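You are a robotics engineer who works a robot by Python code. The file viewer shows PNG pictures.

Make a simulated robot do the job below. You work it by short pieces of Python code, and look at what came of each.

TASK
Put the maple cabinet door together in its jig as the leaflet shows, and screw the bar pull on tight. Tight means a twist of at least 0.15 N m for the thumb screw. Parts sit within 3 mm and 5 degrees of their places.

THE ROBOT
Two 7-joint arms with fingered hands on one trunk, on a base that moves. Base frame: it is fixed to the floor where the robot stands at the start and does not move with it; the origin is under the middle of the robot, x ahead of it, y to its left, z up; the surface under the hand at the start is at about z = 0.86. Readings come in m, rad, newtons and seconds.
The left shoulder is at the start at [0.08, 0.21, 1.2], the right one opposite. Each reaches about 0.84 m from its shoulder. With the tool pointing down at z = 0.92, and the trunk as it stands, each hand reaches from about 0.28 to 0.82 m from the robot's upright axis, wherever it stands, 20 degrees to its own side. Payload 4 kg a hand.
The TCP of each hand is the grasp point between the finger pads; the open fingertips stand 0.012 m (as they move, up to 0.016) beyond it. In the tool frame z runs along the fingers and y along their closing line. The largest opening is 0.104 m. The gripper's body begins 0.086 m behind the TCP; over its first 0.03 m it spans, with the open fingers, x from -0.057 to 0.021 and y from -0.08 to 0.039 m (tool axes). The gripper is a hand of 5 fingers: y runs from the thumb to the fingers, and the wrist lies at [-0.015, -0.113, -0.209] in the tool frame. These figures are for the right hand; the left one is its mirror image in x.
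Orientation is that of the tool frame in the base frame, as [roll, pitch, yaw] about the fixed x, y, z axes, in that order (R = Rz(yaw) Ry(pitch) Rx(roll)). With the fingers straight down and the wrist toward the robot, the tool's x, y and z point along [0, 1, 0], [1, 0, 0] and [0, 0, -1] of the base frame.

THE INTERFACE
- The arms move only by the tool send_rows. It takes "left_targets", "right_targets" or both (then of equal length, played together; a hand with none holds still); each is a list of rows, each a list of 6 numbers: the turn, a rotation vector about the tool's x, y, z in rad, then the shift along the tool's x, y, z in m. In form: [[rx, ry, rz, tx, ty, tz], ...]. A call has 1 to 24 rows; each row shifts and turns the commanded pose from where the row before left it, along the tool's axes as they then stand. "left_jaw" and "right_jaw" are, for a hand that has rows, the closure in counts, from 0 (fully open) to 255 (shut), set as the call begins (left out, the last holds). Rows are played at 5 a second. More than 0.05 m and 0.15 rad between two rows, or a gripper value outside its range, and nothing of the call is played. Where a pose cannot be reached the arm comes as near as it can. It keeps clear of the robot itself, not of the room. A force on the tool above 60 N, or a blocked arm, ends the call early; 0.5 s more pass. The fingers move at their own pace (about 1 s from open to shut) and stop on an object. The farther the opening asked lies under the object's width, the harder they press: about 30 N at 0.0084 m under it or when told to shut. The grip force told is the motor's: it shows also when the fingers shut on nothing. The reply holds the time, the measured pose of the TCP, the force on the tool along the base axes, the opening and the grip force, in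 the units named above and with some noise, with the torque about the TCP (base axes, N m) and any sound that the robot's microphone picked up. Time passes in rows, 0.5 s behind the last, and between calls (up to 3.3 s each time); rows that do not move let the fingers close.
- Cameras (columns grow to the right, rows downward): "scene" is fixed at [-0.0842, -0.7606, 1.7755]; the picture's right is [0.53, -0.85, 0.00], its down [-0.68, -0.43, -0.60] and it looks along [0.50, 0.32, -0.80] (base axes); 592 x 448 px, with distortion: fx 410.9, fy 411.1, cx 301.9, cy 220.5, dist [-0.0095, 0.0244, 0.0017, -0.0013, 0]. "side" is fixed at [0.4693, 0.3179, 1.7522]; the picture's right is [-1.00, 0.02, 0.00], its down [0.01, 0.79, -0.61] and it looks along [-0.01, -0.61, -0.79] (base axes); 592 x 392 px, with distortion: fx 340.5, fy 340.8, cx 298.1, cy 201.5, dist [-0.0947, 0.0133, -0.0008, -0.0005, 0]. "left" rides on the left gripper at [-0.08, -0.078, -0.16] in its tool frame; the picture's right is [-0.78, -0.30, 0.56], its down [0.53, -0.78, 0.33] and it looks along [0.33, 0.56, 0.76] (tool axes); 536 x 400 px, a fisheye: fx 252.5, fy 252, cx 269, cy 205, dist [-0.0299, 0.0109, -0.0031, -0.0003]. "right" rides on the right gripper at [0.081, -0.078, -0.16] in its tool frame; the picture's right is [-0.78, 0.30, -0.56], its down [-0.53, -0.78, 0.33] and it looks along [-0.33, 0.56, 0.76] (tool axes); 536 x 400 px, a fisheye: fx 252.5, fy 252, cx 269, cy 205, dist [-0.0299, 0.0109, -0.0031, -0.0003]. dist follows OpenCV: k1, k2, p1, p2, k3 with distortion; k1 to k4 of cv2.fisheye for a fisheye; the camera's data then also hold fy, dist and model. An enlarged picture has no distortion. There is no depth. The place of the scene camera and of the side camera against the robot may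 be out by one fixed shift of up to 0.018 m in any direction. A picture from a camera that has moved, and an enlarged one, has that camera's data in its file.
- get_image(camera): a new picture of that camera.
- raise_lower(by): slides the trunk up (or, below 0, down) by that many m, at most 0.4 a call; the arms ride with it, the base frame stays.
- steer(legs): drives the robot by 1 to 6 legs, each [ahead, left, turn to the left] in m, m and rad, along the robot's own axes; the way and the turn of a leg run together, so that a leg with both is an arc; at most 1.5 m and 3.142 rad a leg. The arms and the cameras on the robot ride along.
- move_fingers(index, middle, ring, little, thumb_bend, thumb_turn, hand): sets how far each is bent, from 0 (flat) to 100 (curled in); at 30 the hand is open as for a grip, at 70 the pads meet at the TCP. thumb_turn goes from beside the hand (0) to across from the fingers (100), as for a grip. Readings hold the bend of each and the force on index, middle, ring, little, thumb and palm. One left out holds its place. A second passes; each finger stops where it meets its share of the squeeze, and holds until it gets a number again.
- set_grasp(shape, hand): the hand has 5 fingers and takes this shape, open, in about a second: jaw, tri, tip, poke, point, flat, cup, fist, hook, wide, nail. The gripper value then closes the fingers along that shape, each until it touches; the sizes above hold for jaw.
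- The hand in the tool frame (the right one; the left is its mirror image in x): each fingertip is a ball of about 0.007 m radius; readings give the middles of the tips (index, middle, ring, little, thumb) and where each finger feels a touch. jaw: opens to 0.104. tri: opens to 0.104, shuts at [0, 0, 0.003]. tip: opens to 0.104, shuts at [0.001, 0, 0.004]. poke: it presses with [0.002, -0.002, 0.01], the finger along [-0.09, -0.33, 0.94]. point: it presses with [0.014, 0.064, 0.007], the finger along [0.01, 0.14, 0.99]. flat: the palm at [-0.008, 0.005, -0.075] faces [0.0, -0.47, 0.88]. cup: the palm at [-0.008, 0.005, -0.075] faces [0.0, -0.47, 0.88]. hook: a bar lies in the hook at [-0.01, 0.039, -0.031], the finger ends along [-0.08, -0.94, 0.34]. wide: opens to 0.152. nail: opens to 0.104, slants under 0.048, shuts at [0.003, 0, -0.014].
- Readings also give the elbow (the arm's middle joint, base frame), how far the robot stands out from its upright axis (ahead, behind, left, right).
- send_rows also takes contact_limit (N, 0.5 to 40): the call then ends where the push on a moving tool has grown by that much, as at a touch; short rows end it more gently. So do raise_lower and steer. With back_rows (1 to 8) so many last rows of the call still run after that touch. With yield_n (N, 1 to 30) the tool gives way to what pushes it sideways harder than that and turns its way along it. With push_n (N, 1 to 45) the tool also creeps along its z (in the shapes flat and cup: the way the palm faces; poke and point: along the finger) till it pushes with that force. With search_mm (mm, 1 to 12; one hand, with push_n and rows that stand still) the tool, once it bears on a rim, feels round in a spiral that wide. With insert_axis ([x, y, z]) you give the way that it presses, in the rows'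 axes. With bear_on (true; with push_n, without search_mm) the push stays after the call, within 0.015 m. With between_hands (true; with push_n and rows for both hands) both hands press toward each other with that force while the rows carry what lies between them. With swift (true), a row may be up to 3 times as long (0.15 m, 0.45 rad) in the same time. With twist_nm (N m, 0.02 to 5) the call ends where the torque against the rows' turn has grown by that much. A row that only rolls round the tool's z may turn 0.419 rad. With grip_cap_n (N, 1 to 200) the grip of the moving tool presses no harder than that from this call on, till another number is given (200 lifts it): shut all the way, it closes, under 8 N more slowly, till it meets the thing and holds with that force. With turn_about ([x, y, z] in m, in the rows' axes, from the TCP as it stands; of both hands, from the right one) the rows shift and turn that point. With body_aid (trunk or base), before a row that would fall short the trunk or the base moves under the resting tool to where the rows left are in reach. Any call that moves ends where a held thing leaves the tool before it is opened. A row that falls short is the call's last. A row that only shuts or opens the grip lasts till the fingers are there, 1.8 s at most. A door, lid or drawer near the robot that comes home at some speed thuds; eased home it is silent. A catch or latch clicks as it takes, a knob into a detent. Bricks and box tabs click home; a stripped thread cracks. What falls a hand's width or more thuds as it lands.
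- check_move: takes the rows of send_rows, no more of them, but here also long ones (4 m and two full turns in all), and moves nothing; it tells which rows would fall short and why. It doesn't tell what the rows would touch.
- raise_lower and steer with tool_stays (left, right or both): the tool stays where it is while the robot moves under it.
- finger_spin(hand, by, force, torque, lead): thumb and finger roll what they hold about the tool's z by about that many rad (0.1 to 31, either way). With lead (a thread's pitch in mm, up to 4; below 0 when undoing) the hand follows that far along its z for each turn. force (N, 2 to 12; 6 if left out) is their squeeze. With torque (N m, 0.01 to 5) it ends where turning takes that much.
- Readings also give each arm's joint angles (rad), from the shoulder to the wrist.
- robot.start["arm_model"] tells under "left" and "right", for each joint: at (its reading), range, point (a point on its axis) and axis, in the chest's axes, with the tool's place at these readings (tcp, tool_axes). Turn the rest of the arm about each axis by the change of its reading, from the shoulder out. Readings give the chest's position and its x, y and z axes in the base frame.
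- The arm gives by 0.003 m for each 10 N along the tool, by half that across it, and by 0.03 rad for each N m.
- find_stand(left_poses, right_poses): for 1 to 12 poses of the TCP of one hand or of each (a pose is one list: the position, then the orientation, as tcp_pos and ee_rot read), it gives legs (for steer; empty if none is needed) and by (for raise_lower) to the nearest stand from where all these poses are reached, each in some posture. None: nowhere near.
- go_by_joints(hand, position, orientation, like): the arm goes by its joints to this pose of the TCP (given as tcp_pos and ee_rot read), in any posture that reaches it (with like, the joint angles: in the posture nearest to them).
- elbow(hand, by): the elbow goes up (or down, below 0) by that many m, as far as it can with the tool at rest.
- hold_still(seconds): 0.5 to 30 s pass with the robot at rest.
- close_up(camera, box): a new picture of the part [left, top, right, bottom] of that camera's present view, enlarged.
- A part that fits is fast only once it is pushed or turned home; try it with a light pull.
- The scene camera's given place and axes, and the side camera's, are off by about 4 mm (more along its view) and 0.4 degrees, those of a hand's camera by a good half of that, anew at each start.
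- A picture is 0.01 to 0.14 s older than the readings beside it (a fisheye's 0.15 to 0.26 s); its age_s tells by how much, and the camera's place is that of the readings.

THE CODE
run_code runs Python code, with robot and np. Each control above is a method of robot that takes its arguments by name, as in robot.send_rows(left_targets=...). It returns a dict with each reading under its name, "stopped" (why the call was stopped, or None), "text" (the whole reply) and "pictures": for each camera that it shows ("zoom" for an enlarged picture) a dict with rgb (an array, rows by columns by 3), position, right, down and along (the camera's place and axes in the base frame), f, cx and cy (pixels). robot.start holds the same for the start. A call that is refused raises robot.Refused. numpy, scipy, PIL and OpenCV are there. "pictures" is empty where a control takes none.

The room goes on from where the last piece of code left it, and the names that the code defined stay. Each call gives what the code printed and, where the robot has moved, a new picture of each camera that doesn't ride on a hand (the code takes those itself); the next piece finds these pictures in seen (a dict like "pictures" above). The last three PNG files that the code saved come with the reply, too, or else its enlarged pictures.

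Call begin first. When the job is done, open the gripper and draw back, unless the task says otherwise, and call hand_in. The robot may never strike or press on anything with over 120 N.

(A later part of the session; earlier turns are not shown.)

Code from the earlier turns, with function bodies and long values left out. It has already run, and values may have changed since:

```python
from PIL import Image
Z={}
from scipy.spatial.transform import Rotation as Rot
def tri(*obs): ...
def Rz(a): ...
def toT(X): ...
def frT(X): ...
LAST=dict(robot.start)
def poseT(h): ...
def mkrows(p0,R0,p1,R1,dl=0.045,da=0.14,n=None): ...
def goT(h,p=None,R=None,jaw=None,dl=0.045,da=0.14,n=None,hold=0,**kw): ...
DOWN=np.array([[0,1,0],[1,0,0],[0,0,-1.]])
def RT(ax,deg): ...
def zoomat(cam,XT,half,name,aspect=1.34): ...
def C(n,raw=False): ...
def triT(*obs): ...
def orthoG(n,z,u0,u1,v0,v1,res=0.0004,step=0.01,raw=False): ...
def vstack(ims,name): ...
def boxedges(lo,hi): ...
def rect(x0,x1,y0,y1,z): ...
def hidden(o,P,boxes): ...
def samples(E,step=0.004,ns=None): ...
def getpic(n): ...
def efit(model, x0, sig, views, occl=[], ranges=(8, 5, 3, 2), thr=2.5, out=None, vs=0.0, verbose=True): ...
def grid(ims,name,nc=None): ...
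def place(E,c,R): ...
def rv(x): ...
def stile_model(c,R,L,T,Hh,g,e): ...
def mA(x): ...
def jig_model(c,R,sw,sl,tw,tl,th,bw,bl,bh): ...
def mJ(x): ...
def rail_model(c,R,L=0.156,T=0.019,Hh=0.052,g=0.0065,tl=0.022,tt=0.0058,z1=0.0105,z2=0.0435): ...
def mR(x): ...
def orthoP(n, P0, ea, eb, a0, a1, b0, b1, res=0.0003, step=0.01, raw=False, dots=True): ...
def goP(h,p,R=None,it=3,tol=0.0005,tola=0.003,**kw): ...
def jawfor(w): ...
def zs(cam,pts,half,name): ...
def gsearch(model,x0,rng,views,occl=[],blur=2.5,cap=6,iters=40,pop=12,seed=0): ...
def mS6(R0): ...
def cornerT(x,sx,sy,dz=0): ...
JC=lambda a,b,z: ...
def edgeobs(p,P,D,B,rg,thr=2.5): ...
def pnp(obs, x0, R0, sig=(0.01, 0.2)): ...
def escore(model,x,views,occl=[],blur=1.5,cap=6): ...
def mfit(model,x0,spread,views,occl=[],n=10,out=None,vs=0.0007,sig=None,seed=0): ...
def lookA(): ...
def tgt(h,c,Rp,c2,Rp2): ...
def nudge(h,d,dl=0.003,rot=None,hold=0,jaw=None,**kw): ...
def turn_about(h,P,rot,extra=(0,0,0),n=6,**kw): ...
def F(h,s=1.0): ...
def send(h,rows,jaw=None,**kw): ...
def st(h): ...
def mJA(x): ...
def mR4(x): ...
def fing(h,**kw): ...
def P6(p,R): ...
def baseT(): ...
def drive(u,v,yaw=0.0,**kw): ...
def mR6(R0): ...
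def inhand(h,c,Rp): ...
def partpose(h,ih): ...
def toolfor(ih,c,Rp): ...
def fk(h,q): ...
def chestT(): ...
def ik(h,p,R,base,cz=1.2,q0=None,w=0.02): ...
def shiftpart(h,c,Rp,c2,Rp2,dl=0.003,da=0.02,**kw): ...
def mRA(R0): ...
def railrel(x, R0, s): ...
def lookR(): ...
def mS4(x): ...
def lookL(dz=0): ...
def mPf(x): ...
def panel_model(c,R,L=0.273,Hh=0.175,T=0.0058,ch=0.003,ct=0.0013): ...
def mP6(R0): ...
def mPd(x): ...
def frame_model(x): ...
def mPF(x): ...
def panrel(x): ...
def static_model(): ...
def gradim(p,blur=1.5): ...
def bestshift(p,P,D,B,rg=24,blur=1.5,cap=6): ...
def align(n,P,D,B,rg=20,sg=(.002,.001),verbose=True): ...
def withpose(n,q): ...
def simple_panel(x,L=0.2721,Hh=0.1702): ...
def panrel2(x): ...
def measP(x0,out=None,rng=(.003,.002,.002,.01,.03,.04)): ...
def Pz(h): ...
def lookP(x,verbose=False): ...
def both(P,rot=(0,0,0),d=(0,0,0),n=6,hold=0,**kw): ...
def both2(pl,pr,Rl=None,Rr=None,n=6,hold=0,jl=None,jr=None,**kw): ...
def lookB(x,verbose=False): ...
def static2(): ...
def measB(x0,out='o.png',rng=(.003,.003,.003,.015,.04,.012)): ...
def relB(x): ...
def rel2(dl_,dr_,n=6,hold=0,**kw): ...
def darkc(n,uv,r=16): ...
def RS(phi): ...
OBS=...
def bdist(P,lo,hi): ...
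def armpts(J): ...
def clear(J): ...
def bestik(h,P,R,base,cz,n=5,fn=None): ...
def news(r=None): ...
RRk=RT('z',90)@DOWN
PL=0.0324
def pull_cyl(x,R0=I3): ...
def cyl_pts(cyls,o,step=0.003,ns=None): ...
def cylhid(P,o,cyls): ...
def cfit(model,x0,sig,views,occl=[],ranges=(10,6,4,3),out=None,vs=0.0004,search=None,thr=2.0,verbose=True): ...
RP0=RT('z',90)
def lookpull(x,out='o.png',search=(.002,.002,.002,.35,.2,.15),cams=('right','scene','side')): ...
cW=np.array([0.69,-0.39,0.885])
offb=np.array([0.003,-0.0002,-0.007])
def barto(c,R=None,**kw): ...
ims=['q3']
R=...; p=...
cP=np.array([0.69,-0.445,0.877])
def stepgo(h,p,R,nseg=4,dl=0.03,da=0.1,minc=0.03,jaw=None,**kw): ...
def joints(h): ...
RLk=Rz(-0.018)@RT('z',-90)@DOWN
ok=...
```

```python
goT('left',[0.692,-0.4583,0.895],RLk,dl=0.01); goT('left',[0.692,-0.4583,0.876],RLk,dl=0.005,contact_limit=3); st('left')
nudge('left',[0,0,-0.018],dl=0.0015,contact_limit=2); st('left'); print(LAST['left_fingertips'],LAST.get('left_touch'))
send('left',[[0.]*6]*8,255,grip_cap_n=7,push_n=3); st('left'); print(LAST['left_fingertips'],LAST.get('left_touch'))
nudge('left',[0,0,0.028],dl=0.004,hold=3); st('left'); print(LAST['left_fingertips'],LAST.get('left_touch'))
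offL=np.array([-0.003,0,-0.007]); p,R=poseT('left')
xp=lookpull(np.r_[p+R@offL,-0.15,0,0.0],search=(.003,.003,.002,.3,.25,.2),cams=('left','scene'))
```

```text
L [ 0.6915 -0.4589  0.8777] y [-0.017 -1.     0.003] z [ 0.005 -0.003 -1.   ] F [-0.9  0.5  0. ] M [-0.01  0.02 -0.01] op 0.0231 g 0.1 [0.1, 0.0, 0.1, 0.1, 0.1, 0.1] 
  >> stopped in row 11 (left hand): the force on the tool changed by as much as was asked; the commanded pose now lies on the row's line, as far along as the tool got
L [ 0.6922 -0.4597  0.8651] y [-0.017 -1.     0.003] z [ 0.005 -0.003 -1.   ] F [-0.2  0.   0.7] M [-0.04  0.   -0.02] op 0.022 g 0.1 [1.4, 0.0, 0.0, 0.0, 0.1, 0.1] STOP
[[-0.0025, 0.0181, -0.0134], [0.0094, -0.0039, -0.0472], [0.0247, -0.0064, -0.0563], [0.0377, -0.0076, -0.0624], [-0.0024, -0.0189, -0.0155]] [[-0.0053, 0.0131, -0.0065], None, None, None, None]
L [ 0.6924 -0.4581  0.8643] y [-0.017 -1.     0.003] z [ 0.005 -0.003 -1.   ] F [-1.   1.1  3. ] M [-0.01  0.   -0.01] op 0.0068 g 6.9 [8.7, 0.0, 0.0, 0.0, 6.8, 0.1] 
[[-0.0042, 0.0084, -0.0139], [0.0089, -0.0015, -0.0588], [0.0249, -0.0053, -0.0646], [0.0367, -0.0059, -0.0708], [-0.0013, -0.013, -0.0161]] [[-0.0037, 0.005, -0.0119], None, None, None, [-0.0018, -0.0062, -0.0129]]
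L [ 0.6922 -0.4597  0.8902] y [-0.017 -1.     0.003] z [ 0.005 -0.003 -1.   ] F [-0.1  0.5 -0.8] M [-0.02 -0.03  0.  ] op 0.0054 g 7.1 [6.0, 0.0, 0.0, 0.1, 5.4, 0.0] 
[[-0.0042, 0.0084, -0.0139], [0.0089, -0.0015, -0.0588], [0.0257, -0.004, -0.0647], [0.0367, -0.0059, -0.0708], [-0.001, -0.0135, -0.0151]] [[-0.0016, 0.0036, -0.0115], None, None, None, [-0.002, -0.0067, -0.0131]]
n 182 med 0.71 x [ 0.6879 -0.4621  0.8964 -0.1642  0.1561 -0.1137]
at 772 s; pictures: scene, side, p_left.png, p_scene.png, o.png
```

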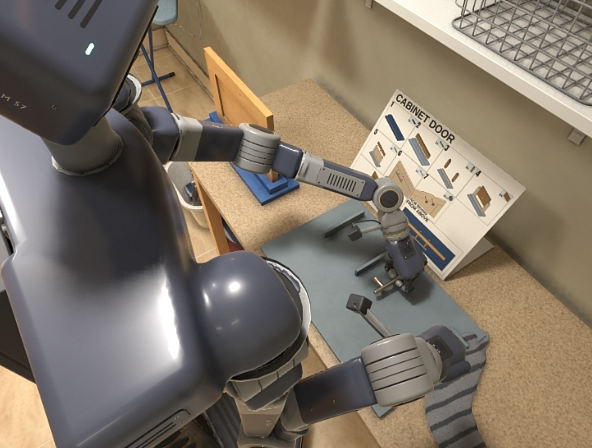

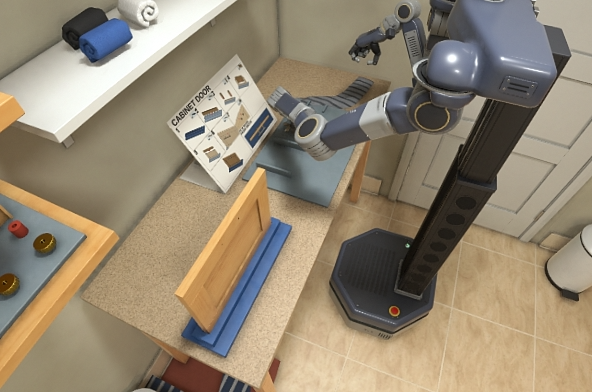

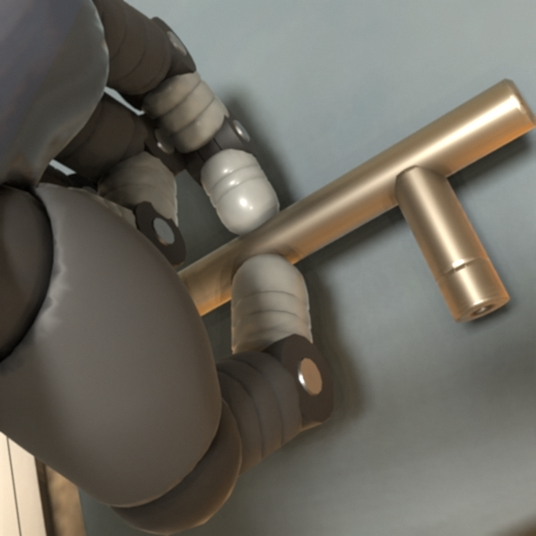

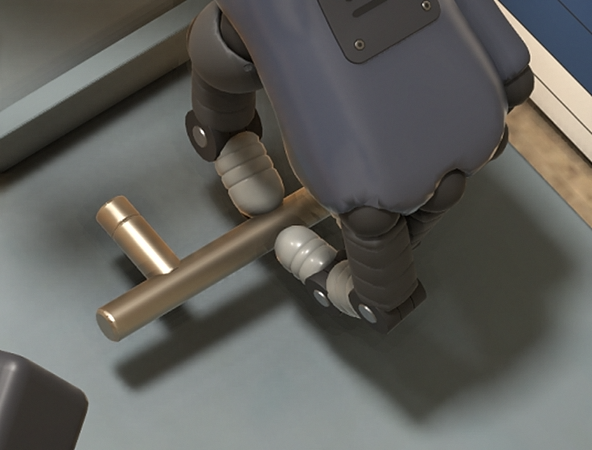

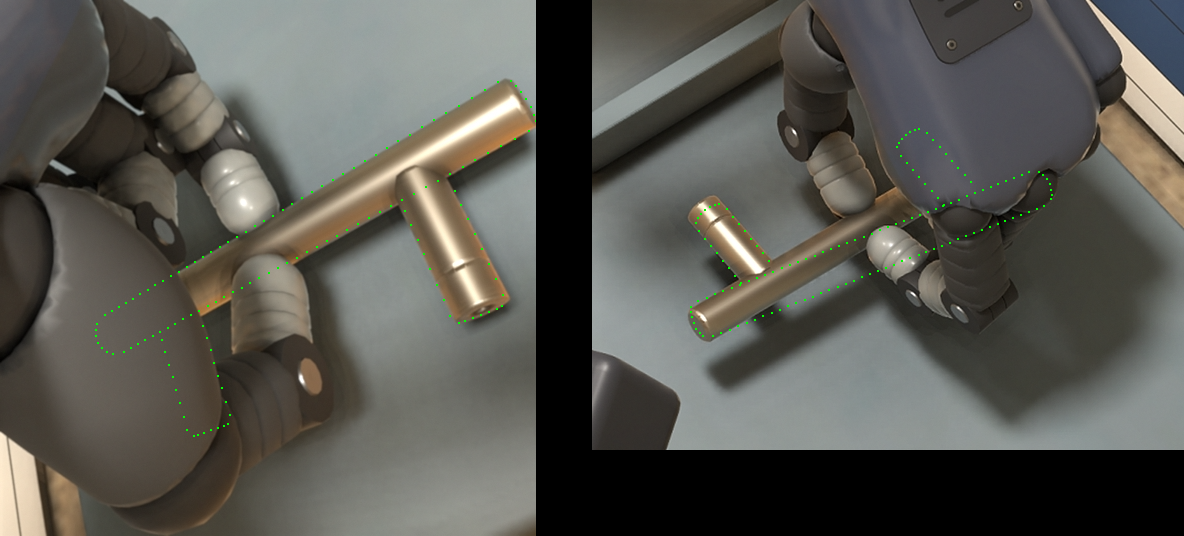

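```python
fing('left',little=100)
def lookpull(x,out='o.png',search=(.002,.002,.002,.35,.2,.15),cams=('left','scene'),R0=None,sh={},vs=0.0012):
    ns=[]
    for c in cams:
        zoomat(c,x[:3],{'right':75,'left':95,'scene':28,'side':20}[c],'p_'+c,1.0); q=dict(C('p_'+c)); q['cam']=None
        if c in sh: q['position']=np.array(q['position'])+frT(np.array(sh[c]))
        ns.append(q)
    R0=RP0 if R0 is None else R0
    return cfit(lambda y:pull_cyl(y,R0),x,[.002]*3+[.1]*3,ns,out=out,search=search,vs=vs)
p,R=poseT('left')
xp=lookpull(np.r_[p+R@offL,-0.15,0,0.0],search=(.003,.003,.002,.3,.25,.2),sh={'scene':[0,-0.0025,0]})
zoomat('left',cW,100,'w3',1.0); grid([orthoG('w3',0.896,0.61,0.78,-0.43,-0.35,res=0.00025)],'o2.png')
```

```text
[75.0, 100.0, 100.0, 100.0, 50.0, 100.0] [[-0.0042, 0.0084, -0.0139], [0.0089, -0.0015, -0.0588], [0.0257, -0.004, -0.0647], [0.0353, -0.0071, -0.0683], [-0.001, -0.0135, -0.0151]] [5.9, 0.0, 0.1, 0.0, 5.3, 0.0] 0.0062 5.2
n 157 med 0.5 x [ 0.69   -0.4566  0.8952  0.1111  0.0889  0.001 ]
at 773 s; pictures: scene, side, o.png, w3.png, o2.png
```

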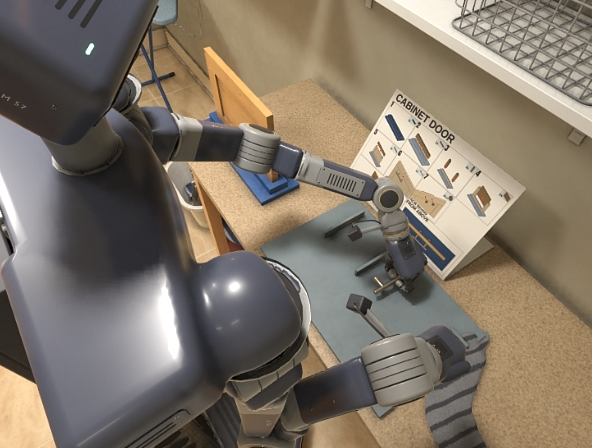

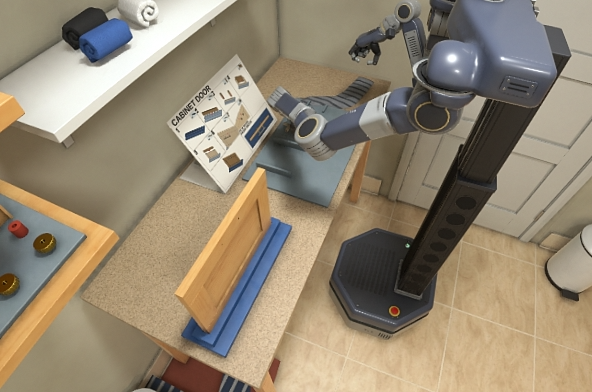

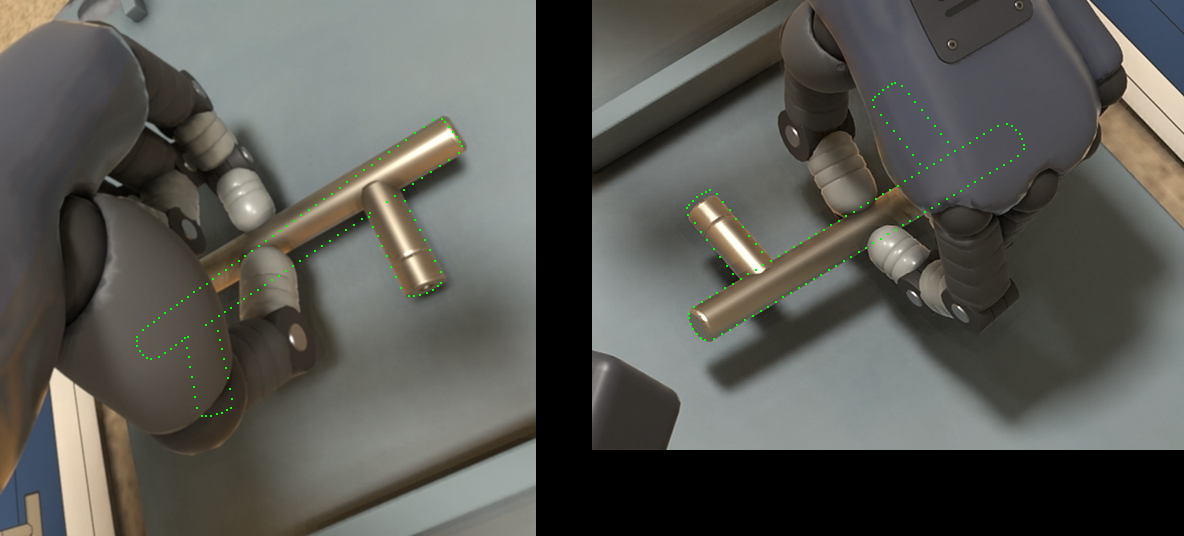

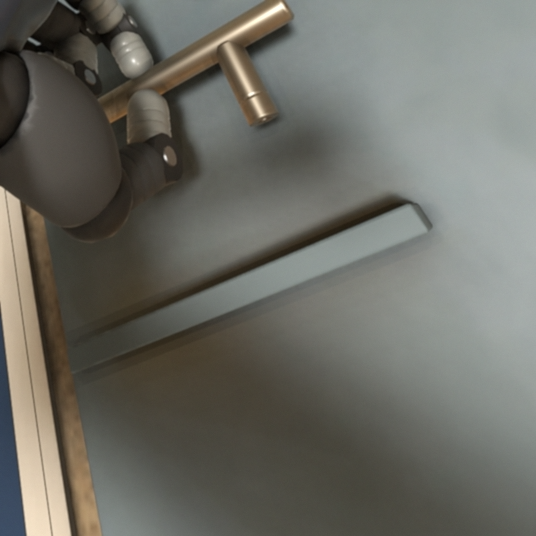

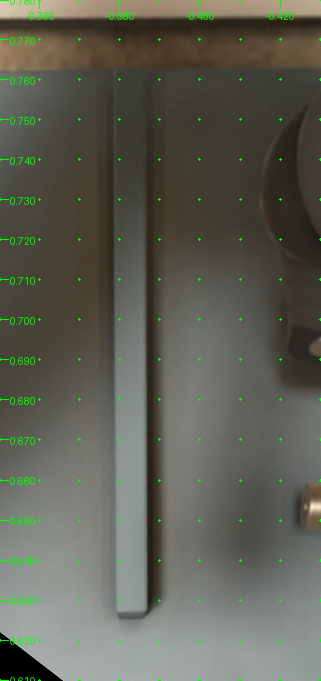

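```python
def Csh(n,s):
    q=dict(C(n)); q['cam']=None; q['position']=np.array(q['position'])+frT(np.array(s,float)); return q
def tri2(*obs):
    X,e=tri(*obs); return toT(X),(e*1000).round(1)
sc=Csh('p_scene',[0,-0.0022,0]); lf=C('p_left')
be=tri2((lf,(455,133)),(sc,(109,324))); pe=tri2((lf,(426,286)),(sc,(112,206))); print(be,pe,p+R@offL)
print(np.linalg.norm(be[0]-pe[0]),np.hypot(0.0255,0.0324))
grid([Image.fromarray(np.asarray(Z['p_left']['rgb'])[90:330,330:500]).resize((510,720),Image.LANCZOS),Image.fromarray(np.asarray(Z['p_scene']['rgb'])[160:400,60:230]).resize((510,720),Image.LANCZOS)],'o.png')
```

```text
(array([ 0.6261, -0.4561,  0.9019]), array([0.4, 0.4])) (array([ 0.6525, -0.4253,  0.9002]), array([0.4, 0.4])) [ 0.6893 -0.4597  0.8973]
0.04067414122504937 0.04123117752381079
at 773 s; pictures: o.png
```

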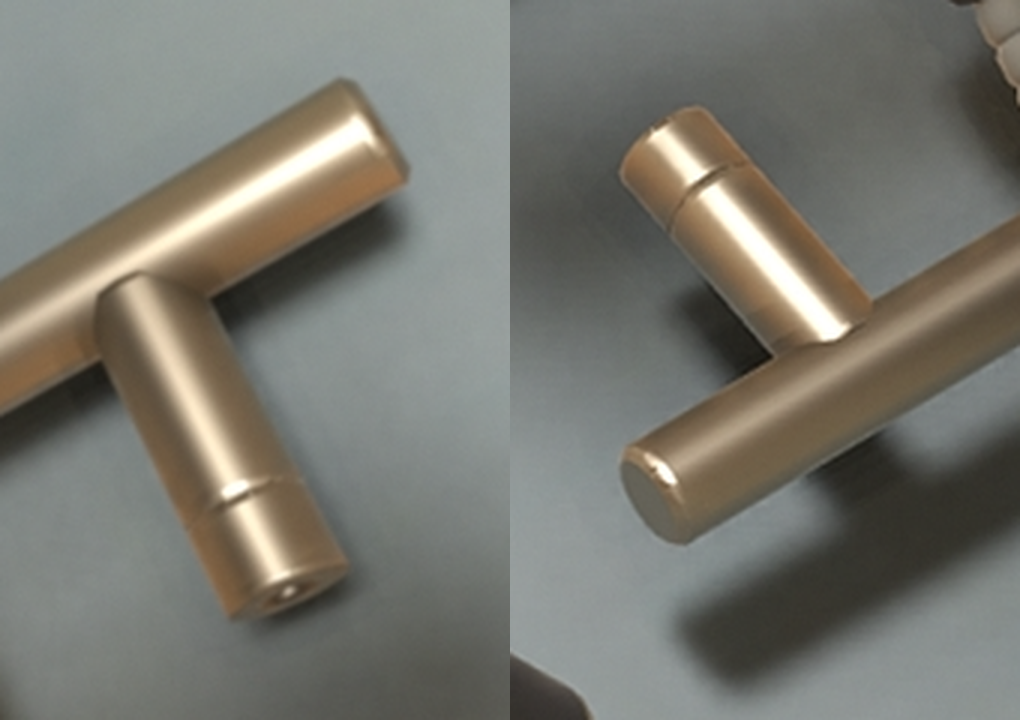

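```python
def barL(c,R=None,**kw):
    R=poseT('left')[1] if R is None else R
    return goT('left',np.array(c)-R@offL,R,**kw)
RW=RT('x',-8)@rv(np.array([0,-0.06,0.05]))@poseT('left')[1]
barL([0.692,-0.43,0.8955],RW,dl=0.006); st('left')
r=nudge('left',[0,0.014,0],dl=0.001,contact_limit=2); st('left'); print(LAST['left_finger forces'])
p,R=poseT('left'); cb=p+R@offL; print(cb)
zoomat('left',cb,95,'p1',1.0); zoomat('scene',cb,28,'p2',1.0); grid(['p1','p2'],'o.png')
```

```text
L [ 0.695  -0.4295  0.8895] y [ 0.034 -0.989  0.143] z [ 0.064 -0.14  -0.988] F [-0.3 -0.3 -1.5] M [0.02 0.01 0.  ] op 0.0062 g 6.1 [5.9, 0.0, 0.0, 0.1, 5.6, 0.1] 
  >> stopped in row 13 (left hand): the force on the tool changed by as much as was asked; the commanded pose now lies on the row's line, as far along as the tool got
L [ 0.6956 -0.4202  0.8889] y [ 0.035 -0.99   0.139] z [ 0.06  -0.137 -0.989] F [-1.6 -1.5 -0.3] M [0.03 0.   0.  ] op 0.0061 g 6.1 [6.4, 0.0, 0.0, 0.1, 5.2, 0.0] STOP
[6.4, 0.0, 0.0, 0.1, 5.2, 0.0]
[ 0.6922 -0.4193  0.8957]
at 778 s; pictures: scene, side, p1.png, p2.png, o.png
```

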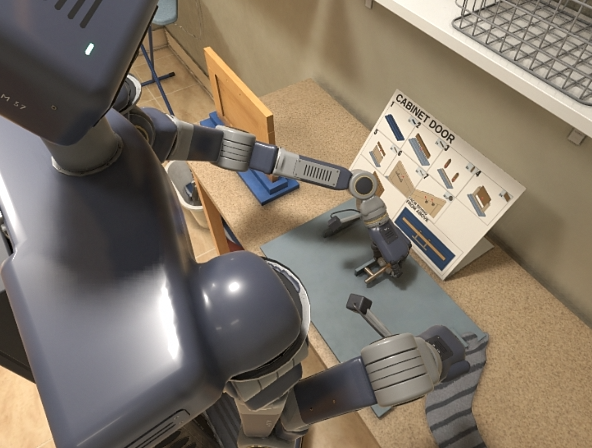

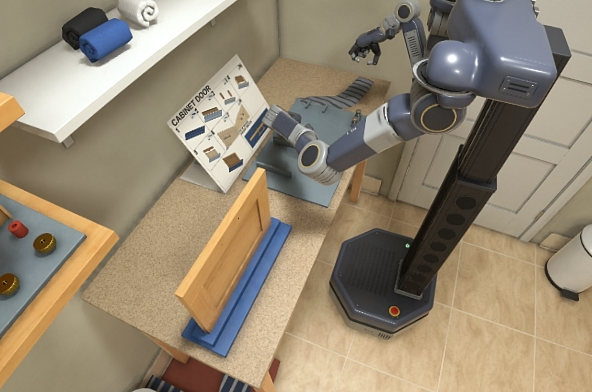

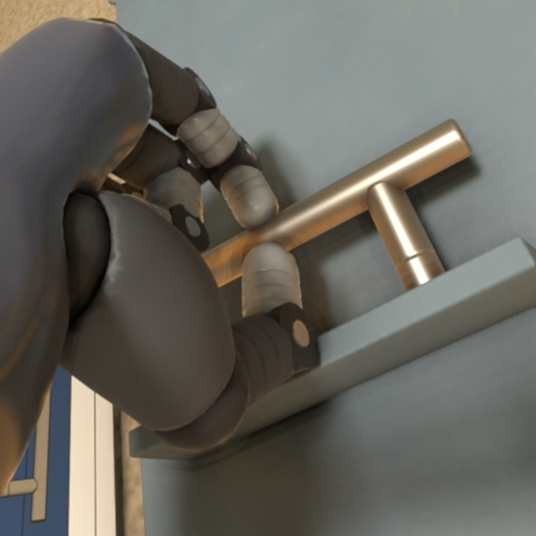

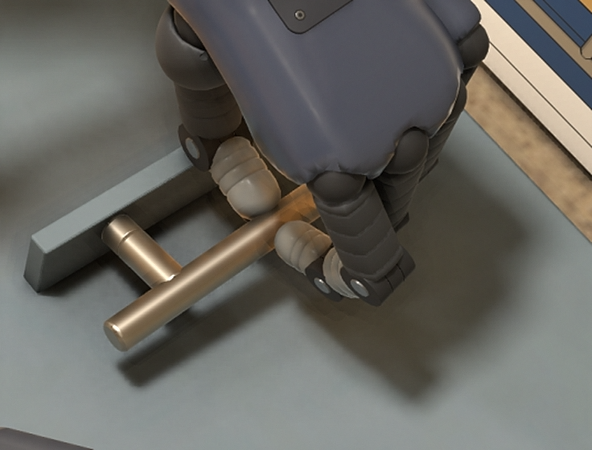

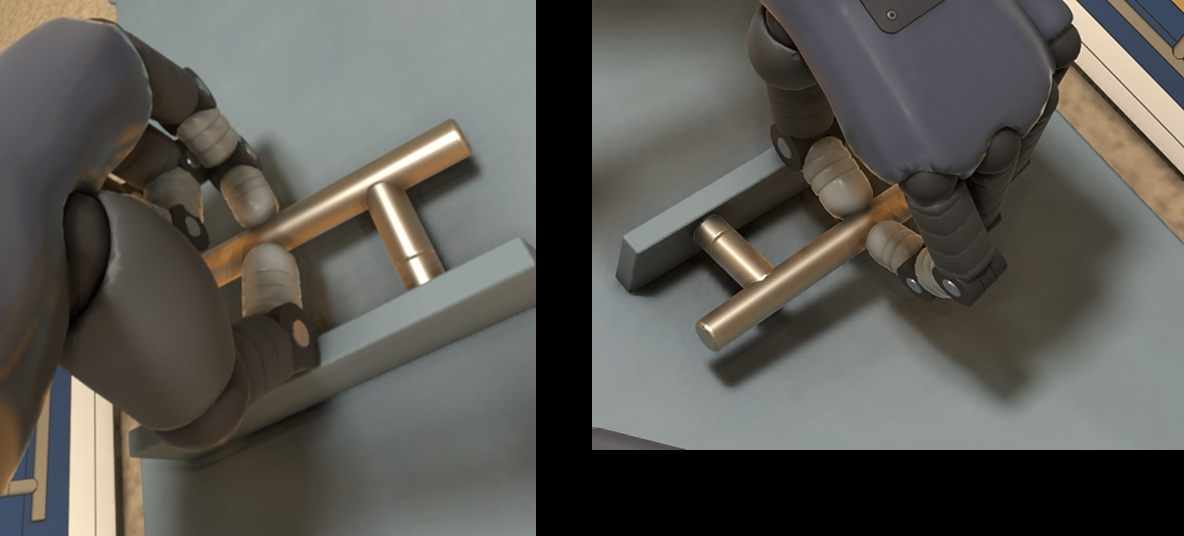

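```python
pA,RA=poseT('left'); ps0=np.radians(5); Rr=0.0328
def arcp(ps,bias): return pA+np.array([0,Rr*(np.cos(ps0)-np.cos(ps))+bias,Rr*(np.sin(ps)-np.sin(ps0))])
def runpath(h,pts,R=None,**kw):
    p,R0=poseT(h); rows=[]
    for q in pts: rows+=mkrows(p,R0,q,R0,n=1); p=q
    return send(h,rows,**kw)
runpath('left',[arcp(ps0,0.001)]+[arcp(a,0.0012) for a in np.radians(np.linspace(8,32,9))],contact_limit=7); st('left')
p,R=poseT('left'); cb=p+R@offL; print(cb,LAST['left_fingertips'])
zoomat('left',cb,95,'p1',1.0); zoomat('scene',cb,28,'p2',1.0); grid(['p1','p2'],'o.png')
```

```text
L [ 0.6945 -0.4144  0.9031] y [ 0.034 -0.99   0.14 ] z [ 0.064 -0.137 -0.988] F [-0.  -0.4 -0.9] M [-0.01 -0.03  0.04] op 0.0061 g 5.7 [5.4, 0.1, 0.0, 0.0, 5.5, 0.0] 
[ 0.6911 -0.4136  0.9098] [[-0.0042, 0.0084, -0.0139], [0.0089, -0.0015, -0.0588], [0.0257, -0.004, -0.0647], [0.0353, -0.0071, -0.0683], [-0.001, -0.0135, -0.0151]]
at 780 s; pictures: scene, side, p1.png, p2.png, o.png
```

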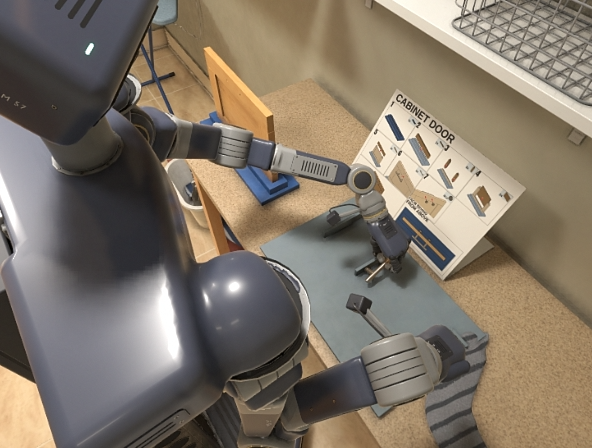

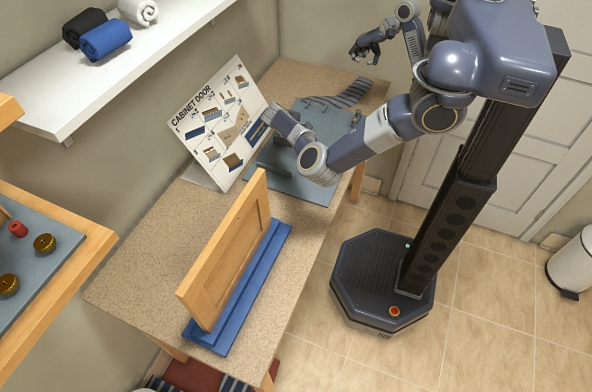

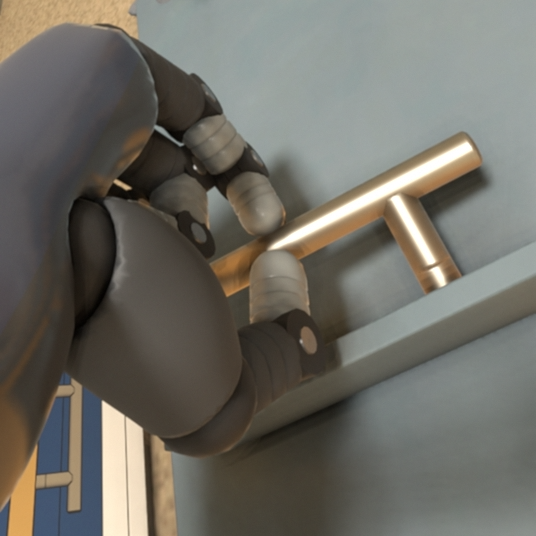

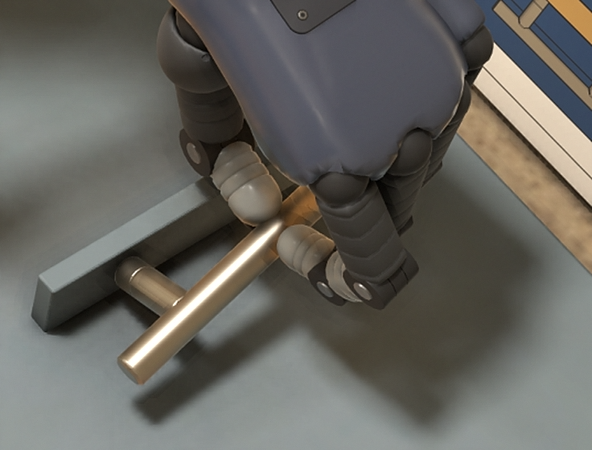

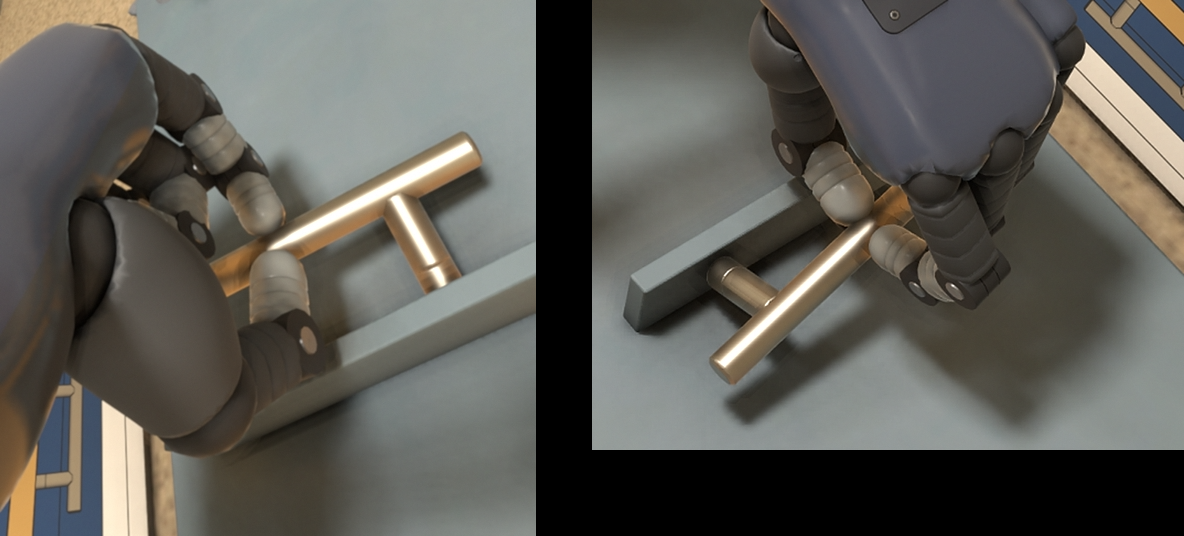

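```python
def pullpose(c,be,pg,s=1):
    # c bar centre, be near bar end, pg centre of groove ring on near post
    y=(be-c); y/=np.linalg.norm(y); x=pg-(c+y*0.038); x-=y*(x@y); x/=np.linalg.norm(x)
    print('len',np.linalg.norm(be-c).round(4),'bar dir',y.round(3),'post dir',x.round(3),'near end',(c+y*0.038+x*PL).round(4),'far end',(c-y*0.038+x*PL).round(4)); return x,y
sc=Csh('p2',[0,-0.0022,0]); lf=C('p1')
be=tri2((lf,(473,148)),(sc,(128,373))); pg=tri2((lf,(432,272)),(sc,(138,277))); print(be,pg)
pullpose(cb+[0,0,0.001],be[0],pg[0])
zoomat('right',cb,60,'p3',1.0); zoomat('side',cb,20,'p4',1.0); grid(['p3','p4'],'o.png')
```

```text
(array([ 0.6298, -0.4189,  0.8934]), array([1., 1.])) (array([ 0.6559, -0.3928,  0.8892]), array([0.2, 0.2]))
len 0.0639 bar dir [-0.958 -0.083 -0.273] post dir [ 0.043  0.904 -0.425] near end [ 0.6561 -0.3874  0.8867] far end [ 0.7289 -0.3811  0.9074]
at 780 s; pictures: p3.png, p4.png, o.png
```

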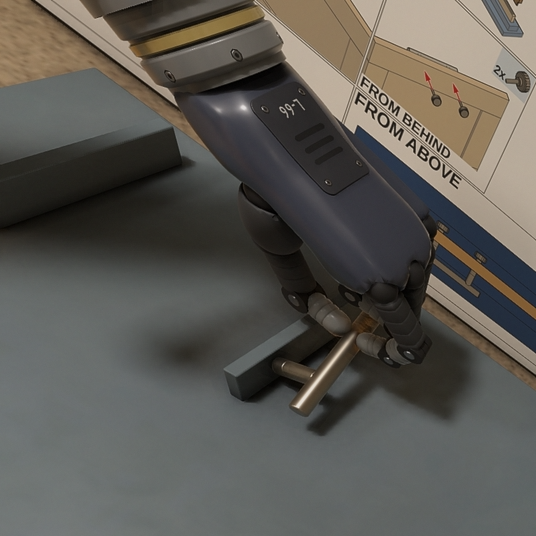

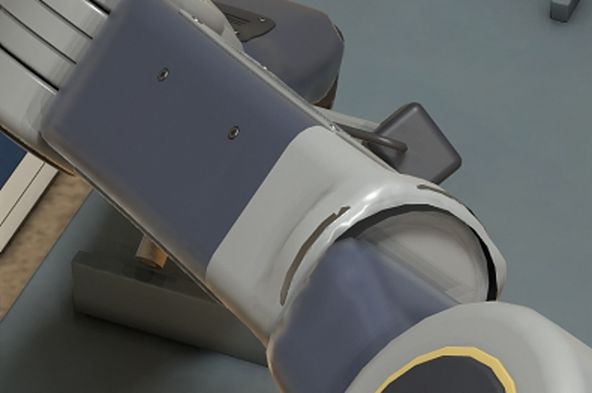

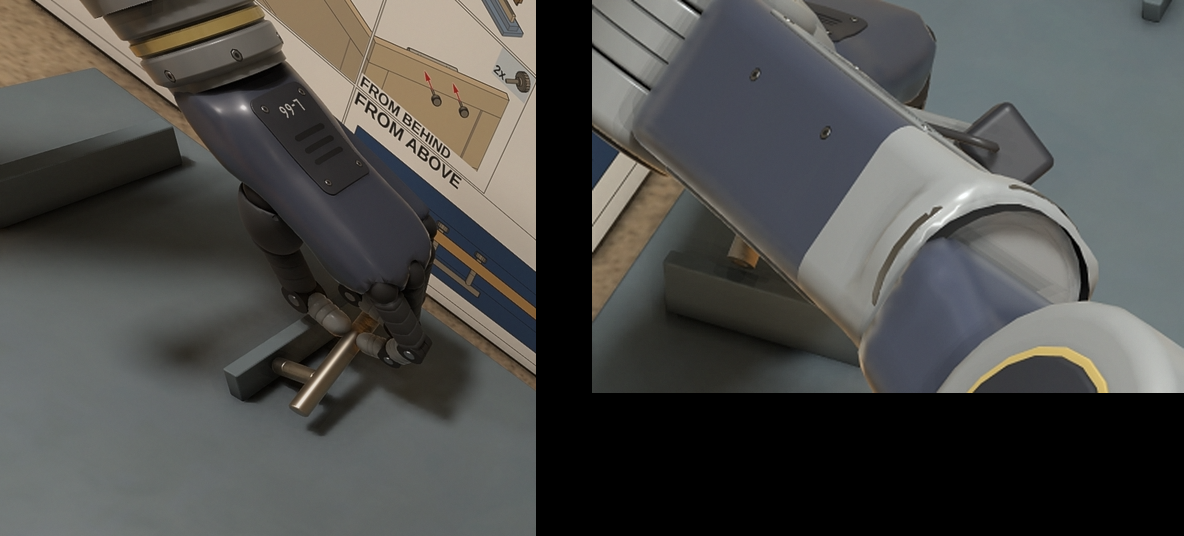

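```python
nudge('left',[0,-0.016,0],dl=0.003)
RW=RT('x',-8)@Rz(0.0)@RT('z',-90)@DOWN
barL([0.692,-0.43,0.908],RW,dl=0.003); barL([0.692,-0.43,0.8905],RW,dl=0.0015,contact_limit=3); st('left')
p,R=poseT('left'); cb=p+R@offL; print(cb)
zoomat('left',cb,95,'p1',1.0); zoomat('scene',cb,28,'p2',1.0); zoomat('right',cb,30,'p3',1.0); grid(['p1','p2','p3'],'o.png')
```

```text
L [ 0.6946 -0.4316  0.8831] y [-0.005 -0.99   0.139] z [-0.002 -0.139 -0.99 ] F [ 0.2 -0.  -0.2] M [ 0.01  0.02 -0.02] op 0.0058 g 6.5 [6.7, 0.1, 0.1, 0.0, 6.6, 0.0] 
[ 0.6916 -0.4306  0.89  ]
at 786 s; pictures: scene, side, p2.png, p3.png, o.png
```

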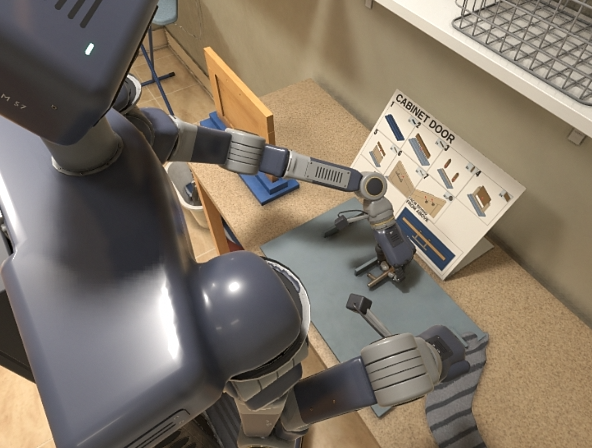

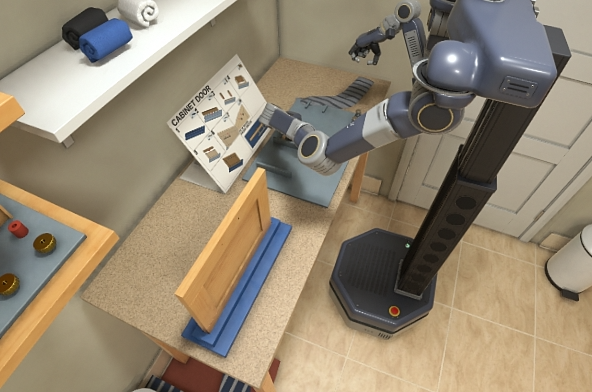

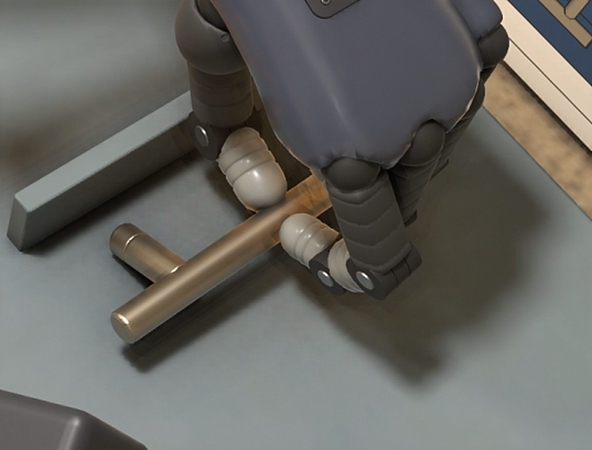

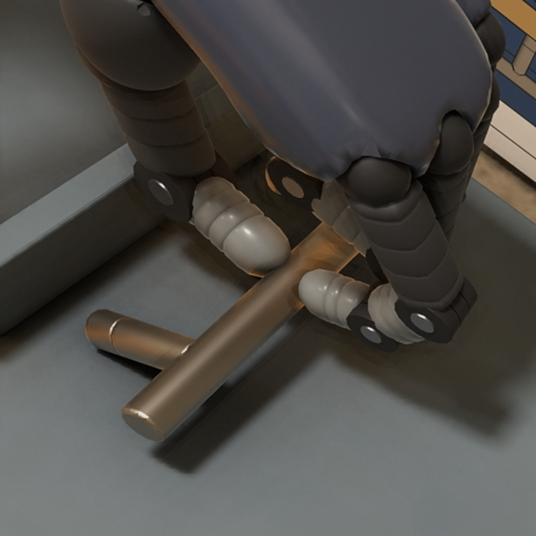

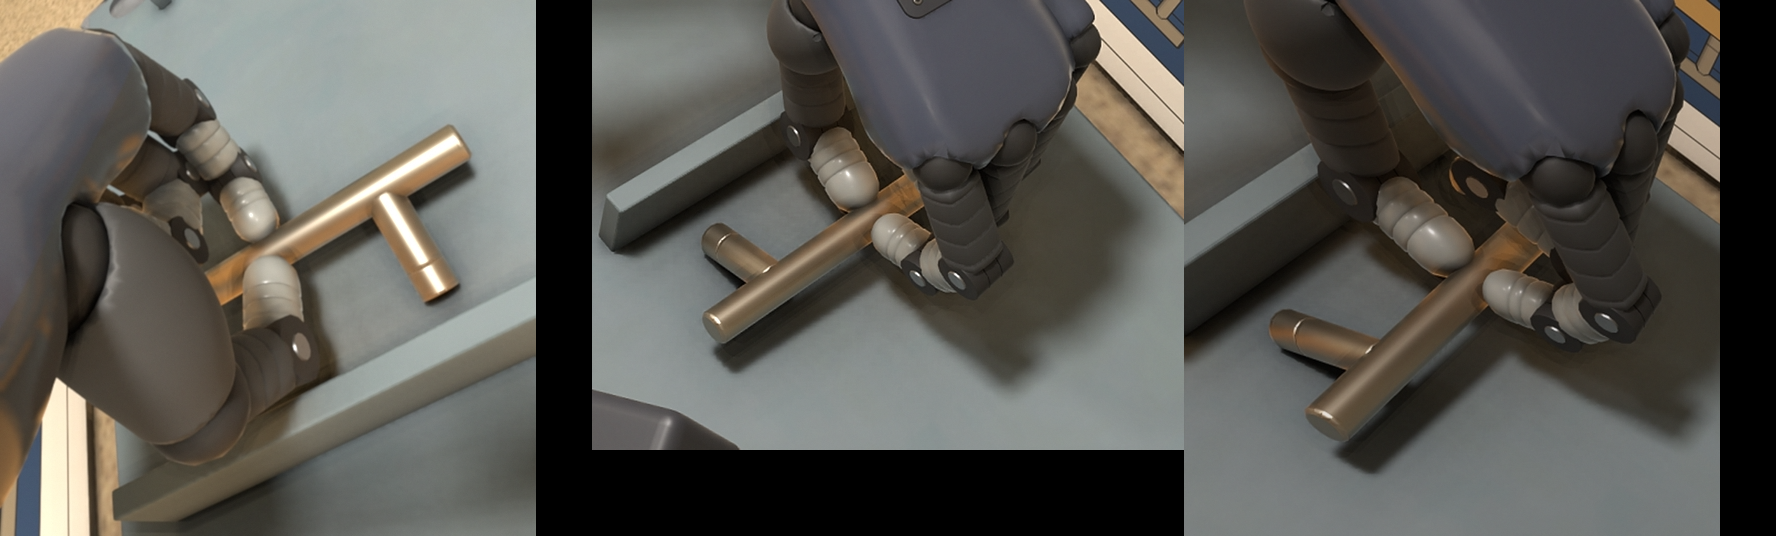

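```python
nudge('left',[0,0.002,0.0045],dl=0.003)
r=nudge('left',[0,0.014,0],dl=0.001,contact_limit=2.5); st('left')
pA,RA=poseT('left'); ps0=np.radians(16); print(pA+RA@offL)
runpath('left',[arcp(ps0,0.001)]+[arcp(a,0.0015) for a in np.radians(np.linspace(19,48,10))],contact_limit=8); st('left')
p,R=poseT('left'); cb=p+R@offL; print(cb,LAST['left_fingertips'])
zoomat('left',cb,95,'p1',1.0); zoomat('scene',cb,28,'p2',1.0); zoomat('right',cb,30,'p3',1.0); grid(['p1','p2','p3'],'o.png')
```

```text
>> stopped in row 7 (left hand): the force on the tool changed by as much as was asked; the commanded pose now lies on the row's line, as far along as the tool got
L [ 0.6941 -0.4245  0.8885] y [-0.004 -0.99   0.138] z [ 0.    -0.138 -0.99 ] F [ 0.6 -0.4 -0.5] M [0.05 0.02 0.02] op 0.0058 g 6.2 [5.5, 0.0, 0.0, 0.0, 6.7, 0.1] STOP
[ 0.6911 -0.4235  0.8954]
L [ 0.6939 -0.4134  0.9024] y [-0.004 -0.99   0.138] z [-0.002 -0.138 -0.99 ] F [ 0.2 -0.7 -1.7] M [-0.02 -0.03  0.01] op 0.0063 g 5.8 [5.7, 0.0, 0.0, 0.1, 5.6, 0.1] 
[ 0.6909 -0.4124  0.9093] [[-0.0042, 0.0084, -0.0139], [0.0089, -0.0015, -0.0588], [0.0257, -0.004, -0.0647], [0.0372, -0.0083, -0.0677], [-0.001, -0.0135, -0.0151]]
at 791 s; pictures: scene, side, p2.png, p3.png, o.png
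```

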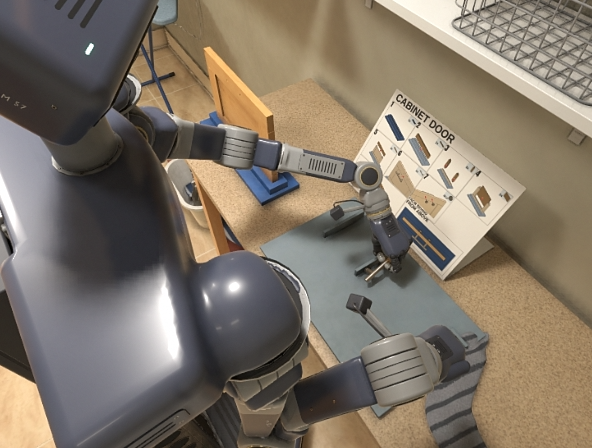

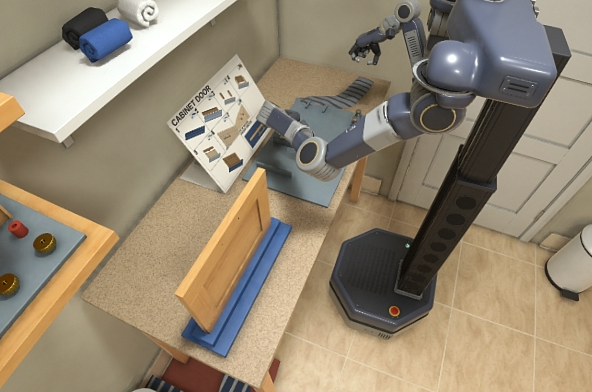

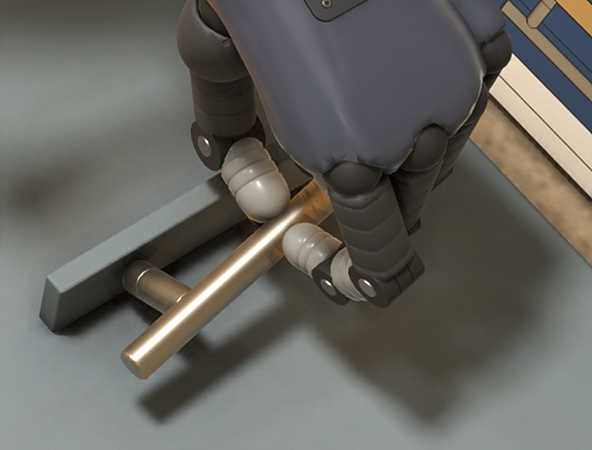

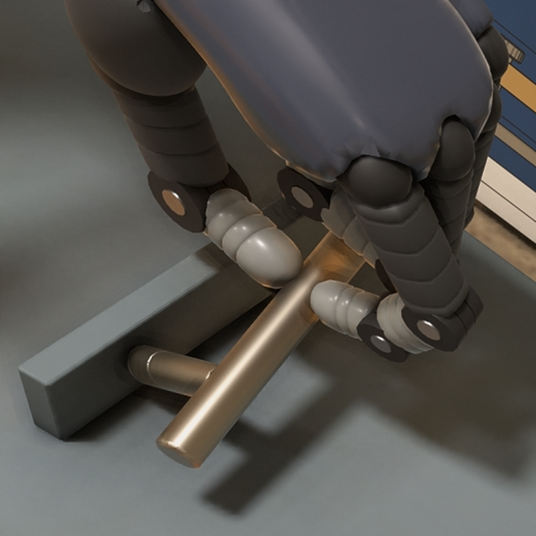

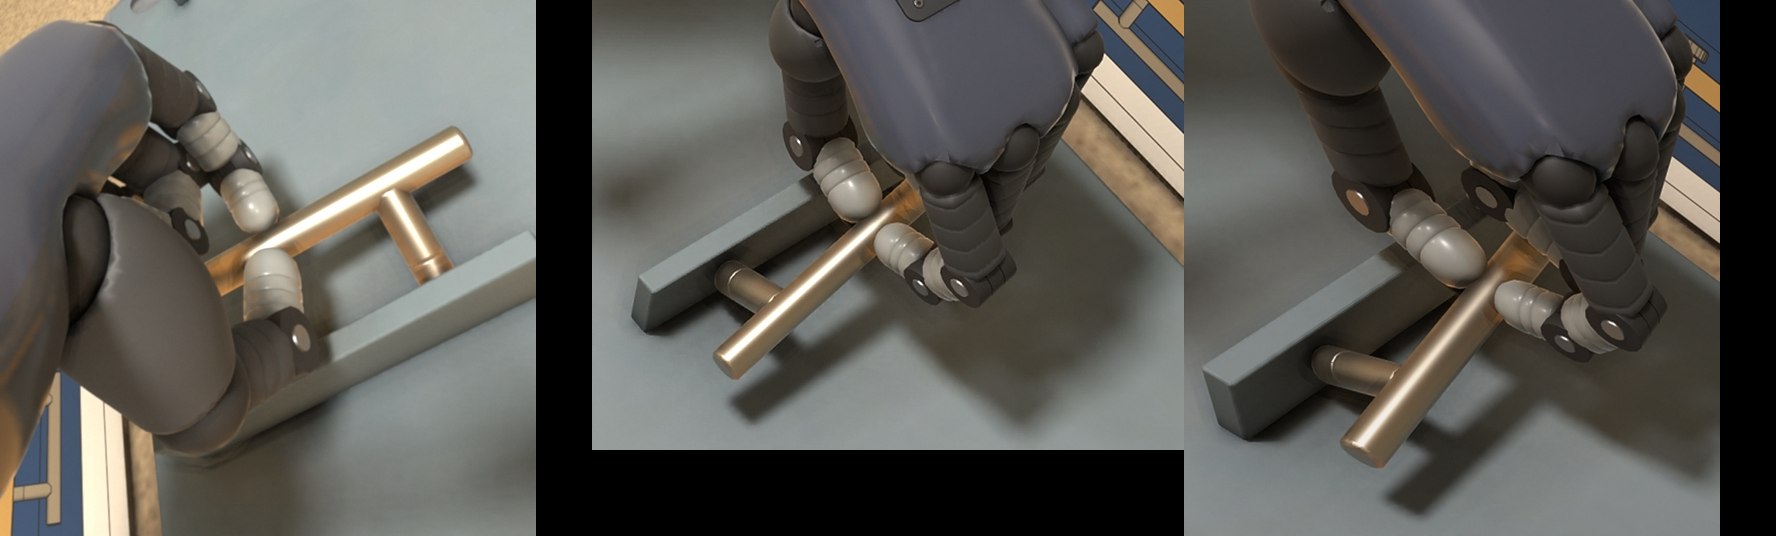

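```python
def pull3(c,be,pg,n=('p1','p2','p3')):
    V_=[C(n[0]),Csh(n[1],[0,-0.0022,0]),Csh(n[2],[0,-0.0022,0])]
    b=tri2(*zip(V_,be)); g=tri2(*zip(V_,pg)); print(b,g); return pullpose(c,b[0],g[0])
pull3(cb+[0,0,0.001],[(464,141),(133,365),(178,452)],[(426,262),(146,280),(156,367)])
print(tri2((C('p1'),(302,338)),(Csh('p2',[0,-0.0022,0]),(204,146)),(Csh('p3',[0,-0.0022,0]),(174,203))),cb)
zoomat('side',cb,20,'p4',1.0)
```

```text
(array([ 0.6297, -0.4177,  0.8965]), array([1.8, 0.7, 1.2])) (array([ 0.6557, -0.3935,  0.888 ]), array([0.1, 0.4, 0.5]))
len 0.063 bar dir [-0.972 -0.084 -0.22 ] post dir [ 0.048  0.842 -0.537] near end [ 0.6556 -0.3883  0.8846] far end [ 0.7295 -0.3819  0.9013]
(array([ 0.6869, -0.3774,  0.9176]), array([0.5, 0.7, 0.6])) [ 0.6909 -0.4124  0.9093]
at 791 s; pictures: p4.png
```

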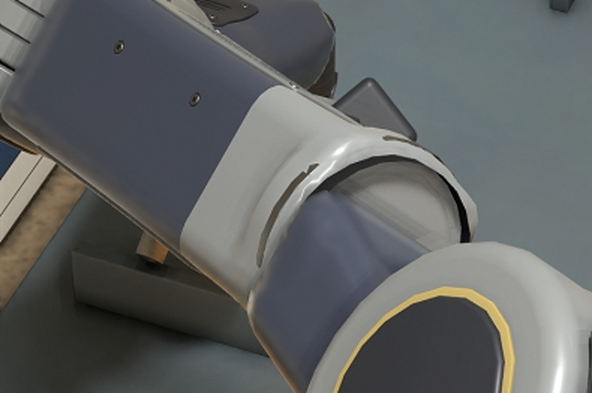

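```python
nudge('left',[0,-0.018,0],dl=0.003)
barL([0.692,-0.43,0.8935],RW,dl=0.0015,contact_limit=3); st('left')
barL([0.692,-0.426,0.900],RW,dl=0.003); 
r=nudge('left',[0,0.0125,0],dl=0.0008,contact_limit=6); st('left')
p,R=poseT('left'); cb=p+R@offL; print(cb,LAST['left_fingertips'])
zoomat('left',cb,95,'p1',1.0); zoomat('scene',cb,28,'p2',1.0); zoomat('right',cb,30,'p3',1.0); zoomat('side',cb,20,'p4',1.0); grid(['p1','p2','p3','p4'],'o.png')
```

```text
L [ 0.6947 -0.432   0.8854] y [ 0.004 -0.99   0.139] z [-0.002 -0.139 -0.99 ] F [-0.7  0.5 -0.5] M [0.01 0.04 0.01] op 0.0067 g 6.5 [6.6, 0.1, 0.1, 0.1, 6.5, 0.0] 
L [ 0.6957 -0.414   0.8934] y [-0.003 -0.99   0.14 ] z [ 0.001 -0.14  -0.99 ] F [ 0.6 -0.9 -0.5] M [-0.    0.01  0.01] op 0.0065 g 6.1 [6.7, 0.0, 0.0, 0.0, 5.3, 0.0] 
[ 0.6927 -0.413   0.9003] [[-0.0042, 0.0084, -0.0139], [0.0089, -0.0015, -0.0588], [0.0257, -0.004, -0.0647], [0.0372, -0.0083, -0.0677], [-0.0012, -0.0124, -0.0141]]
at 800 s; pictures: scene, side, p3.png, p4.png, o.png
```

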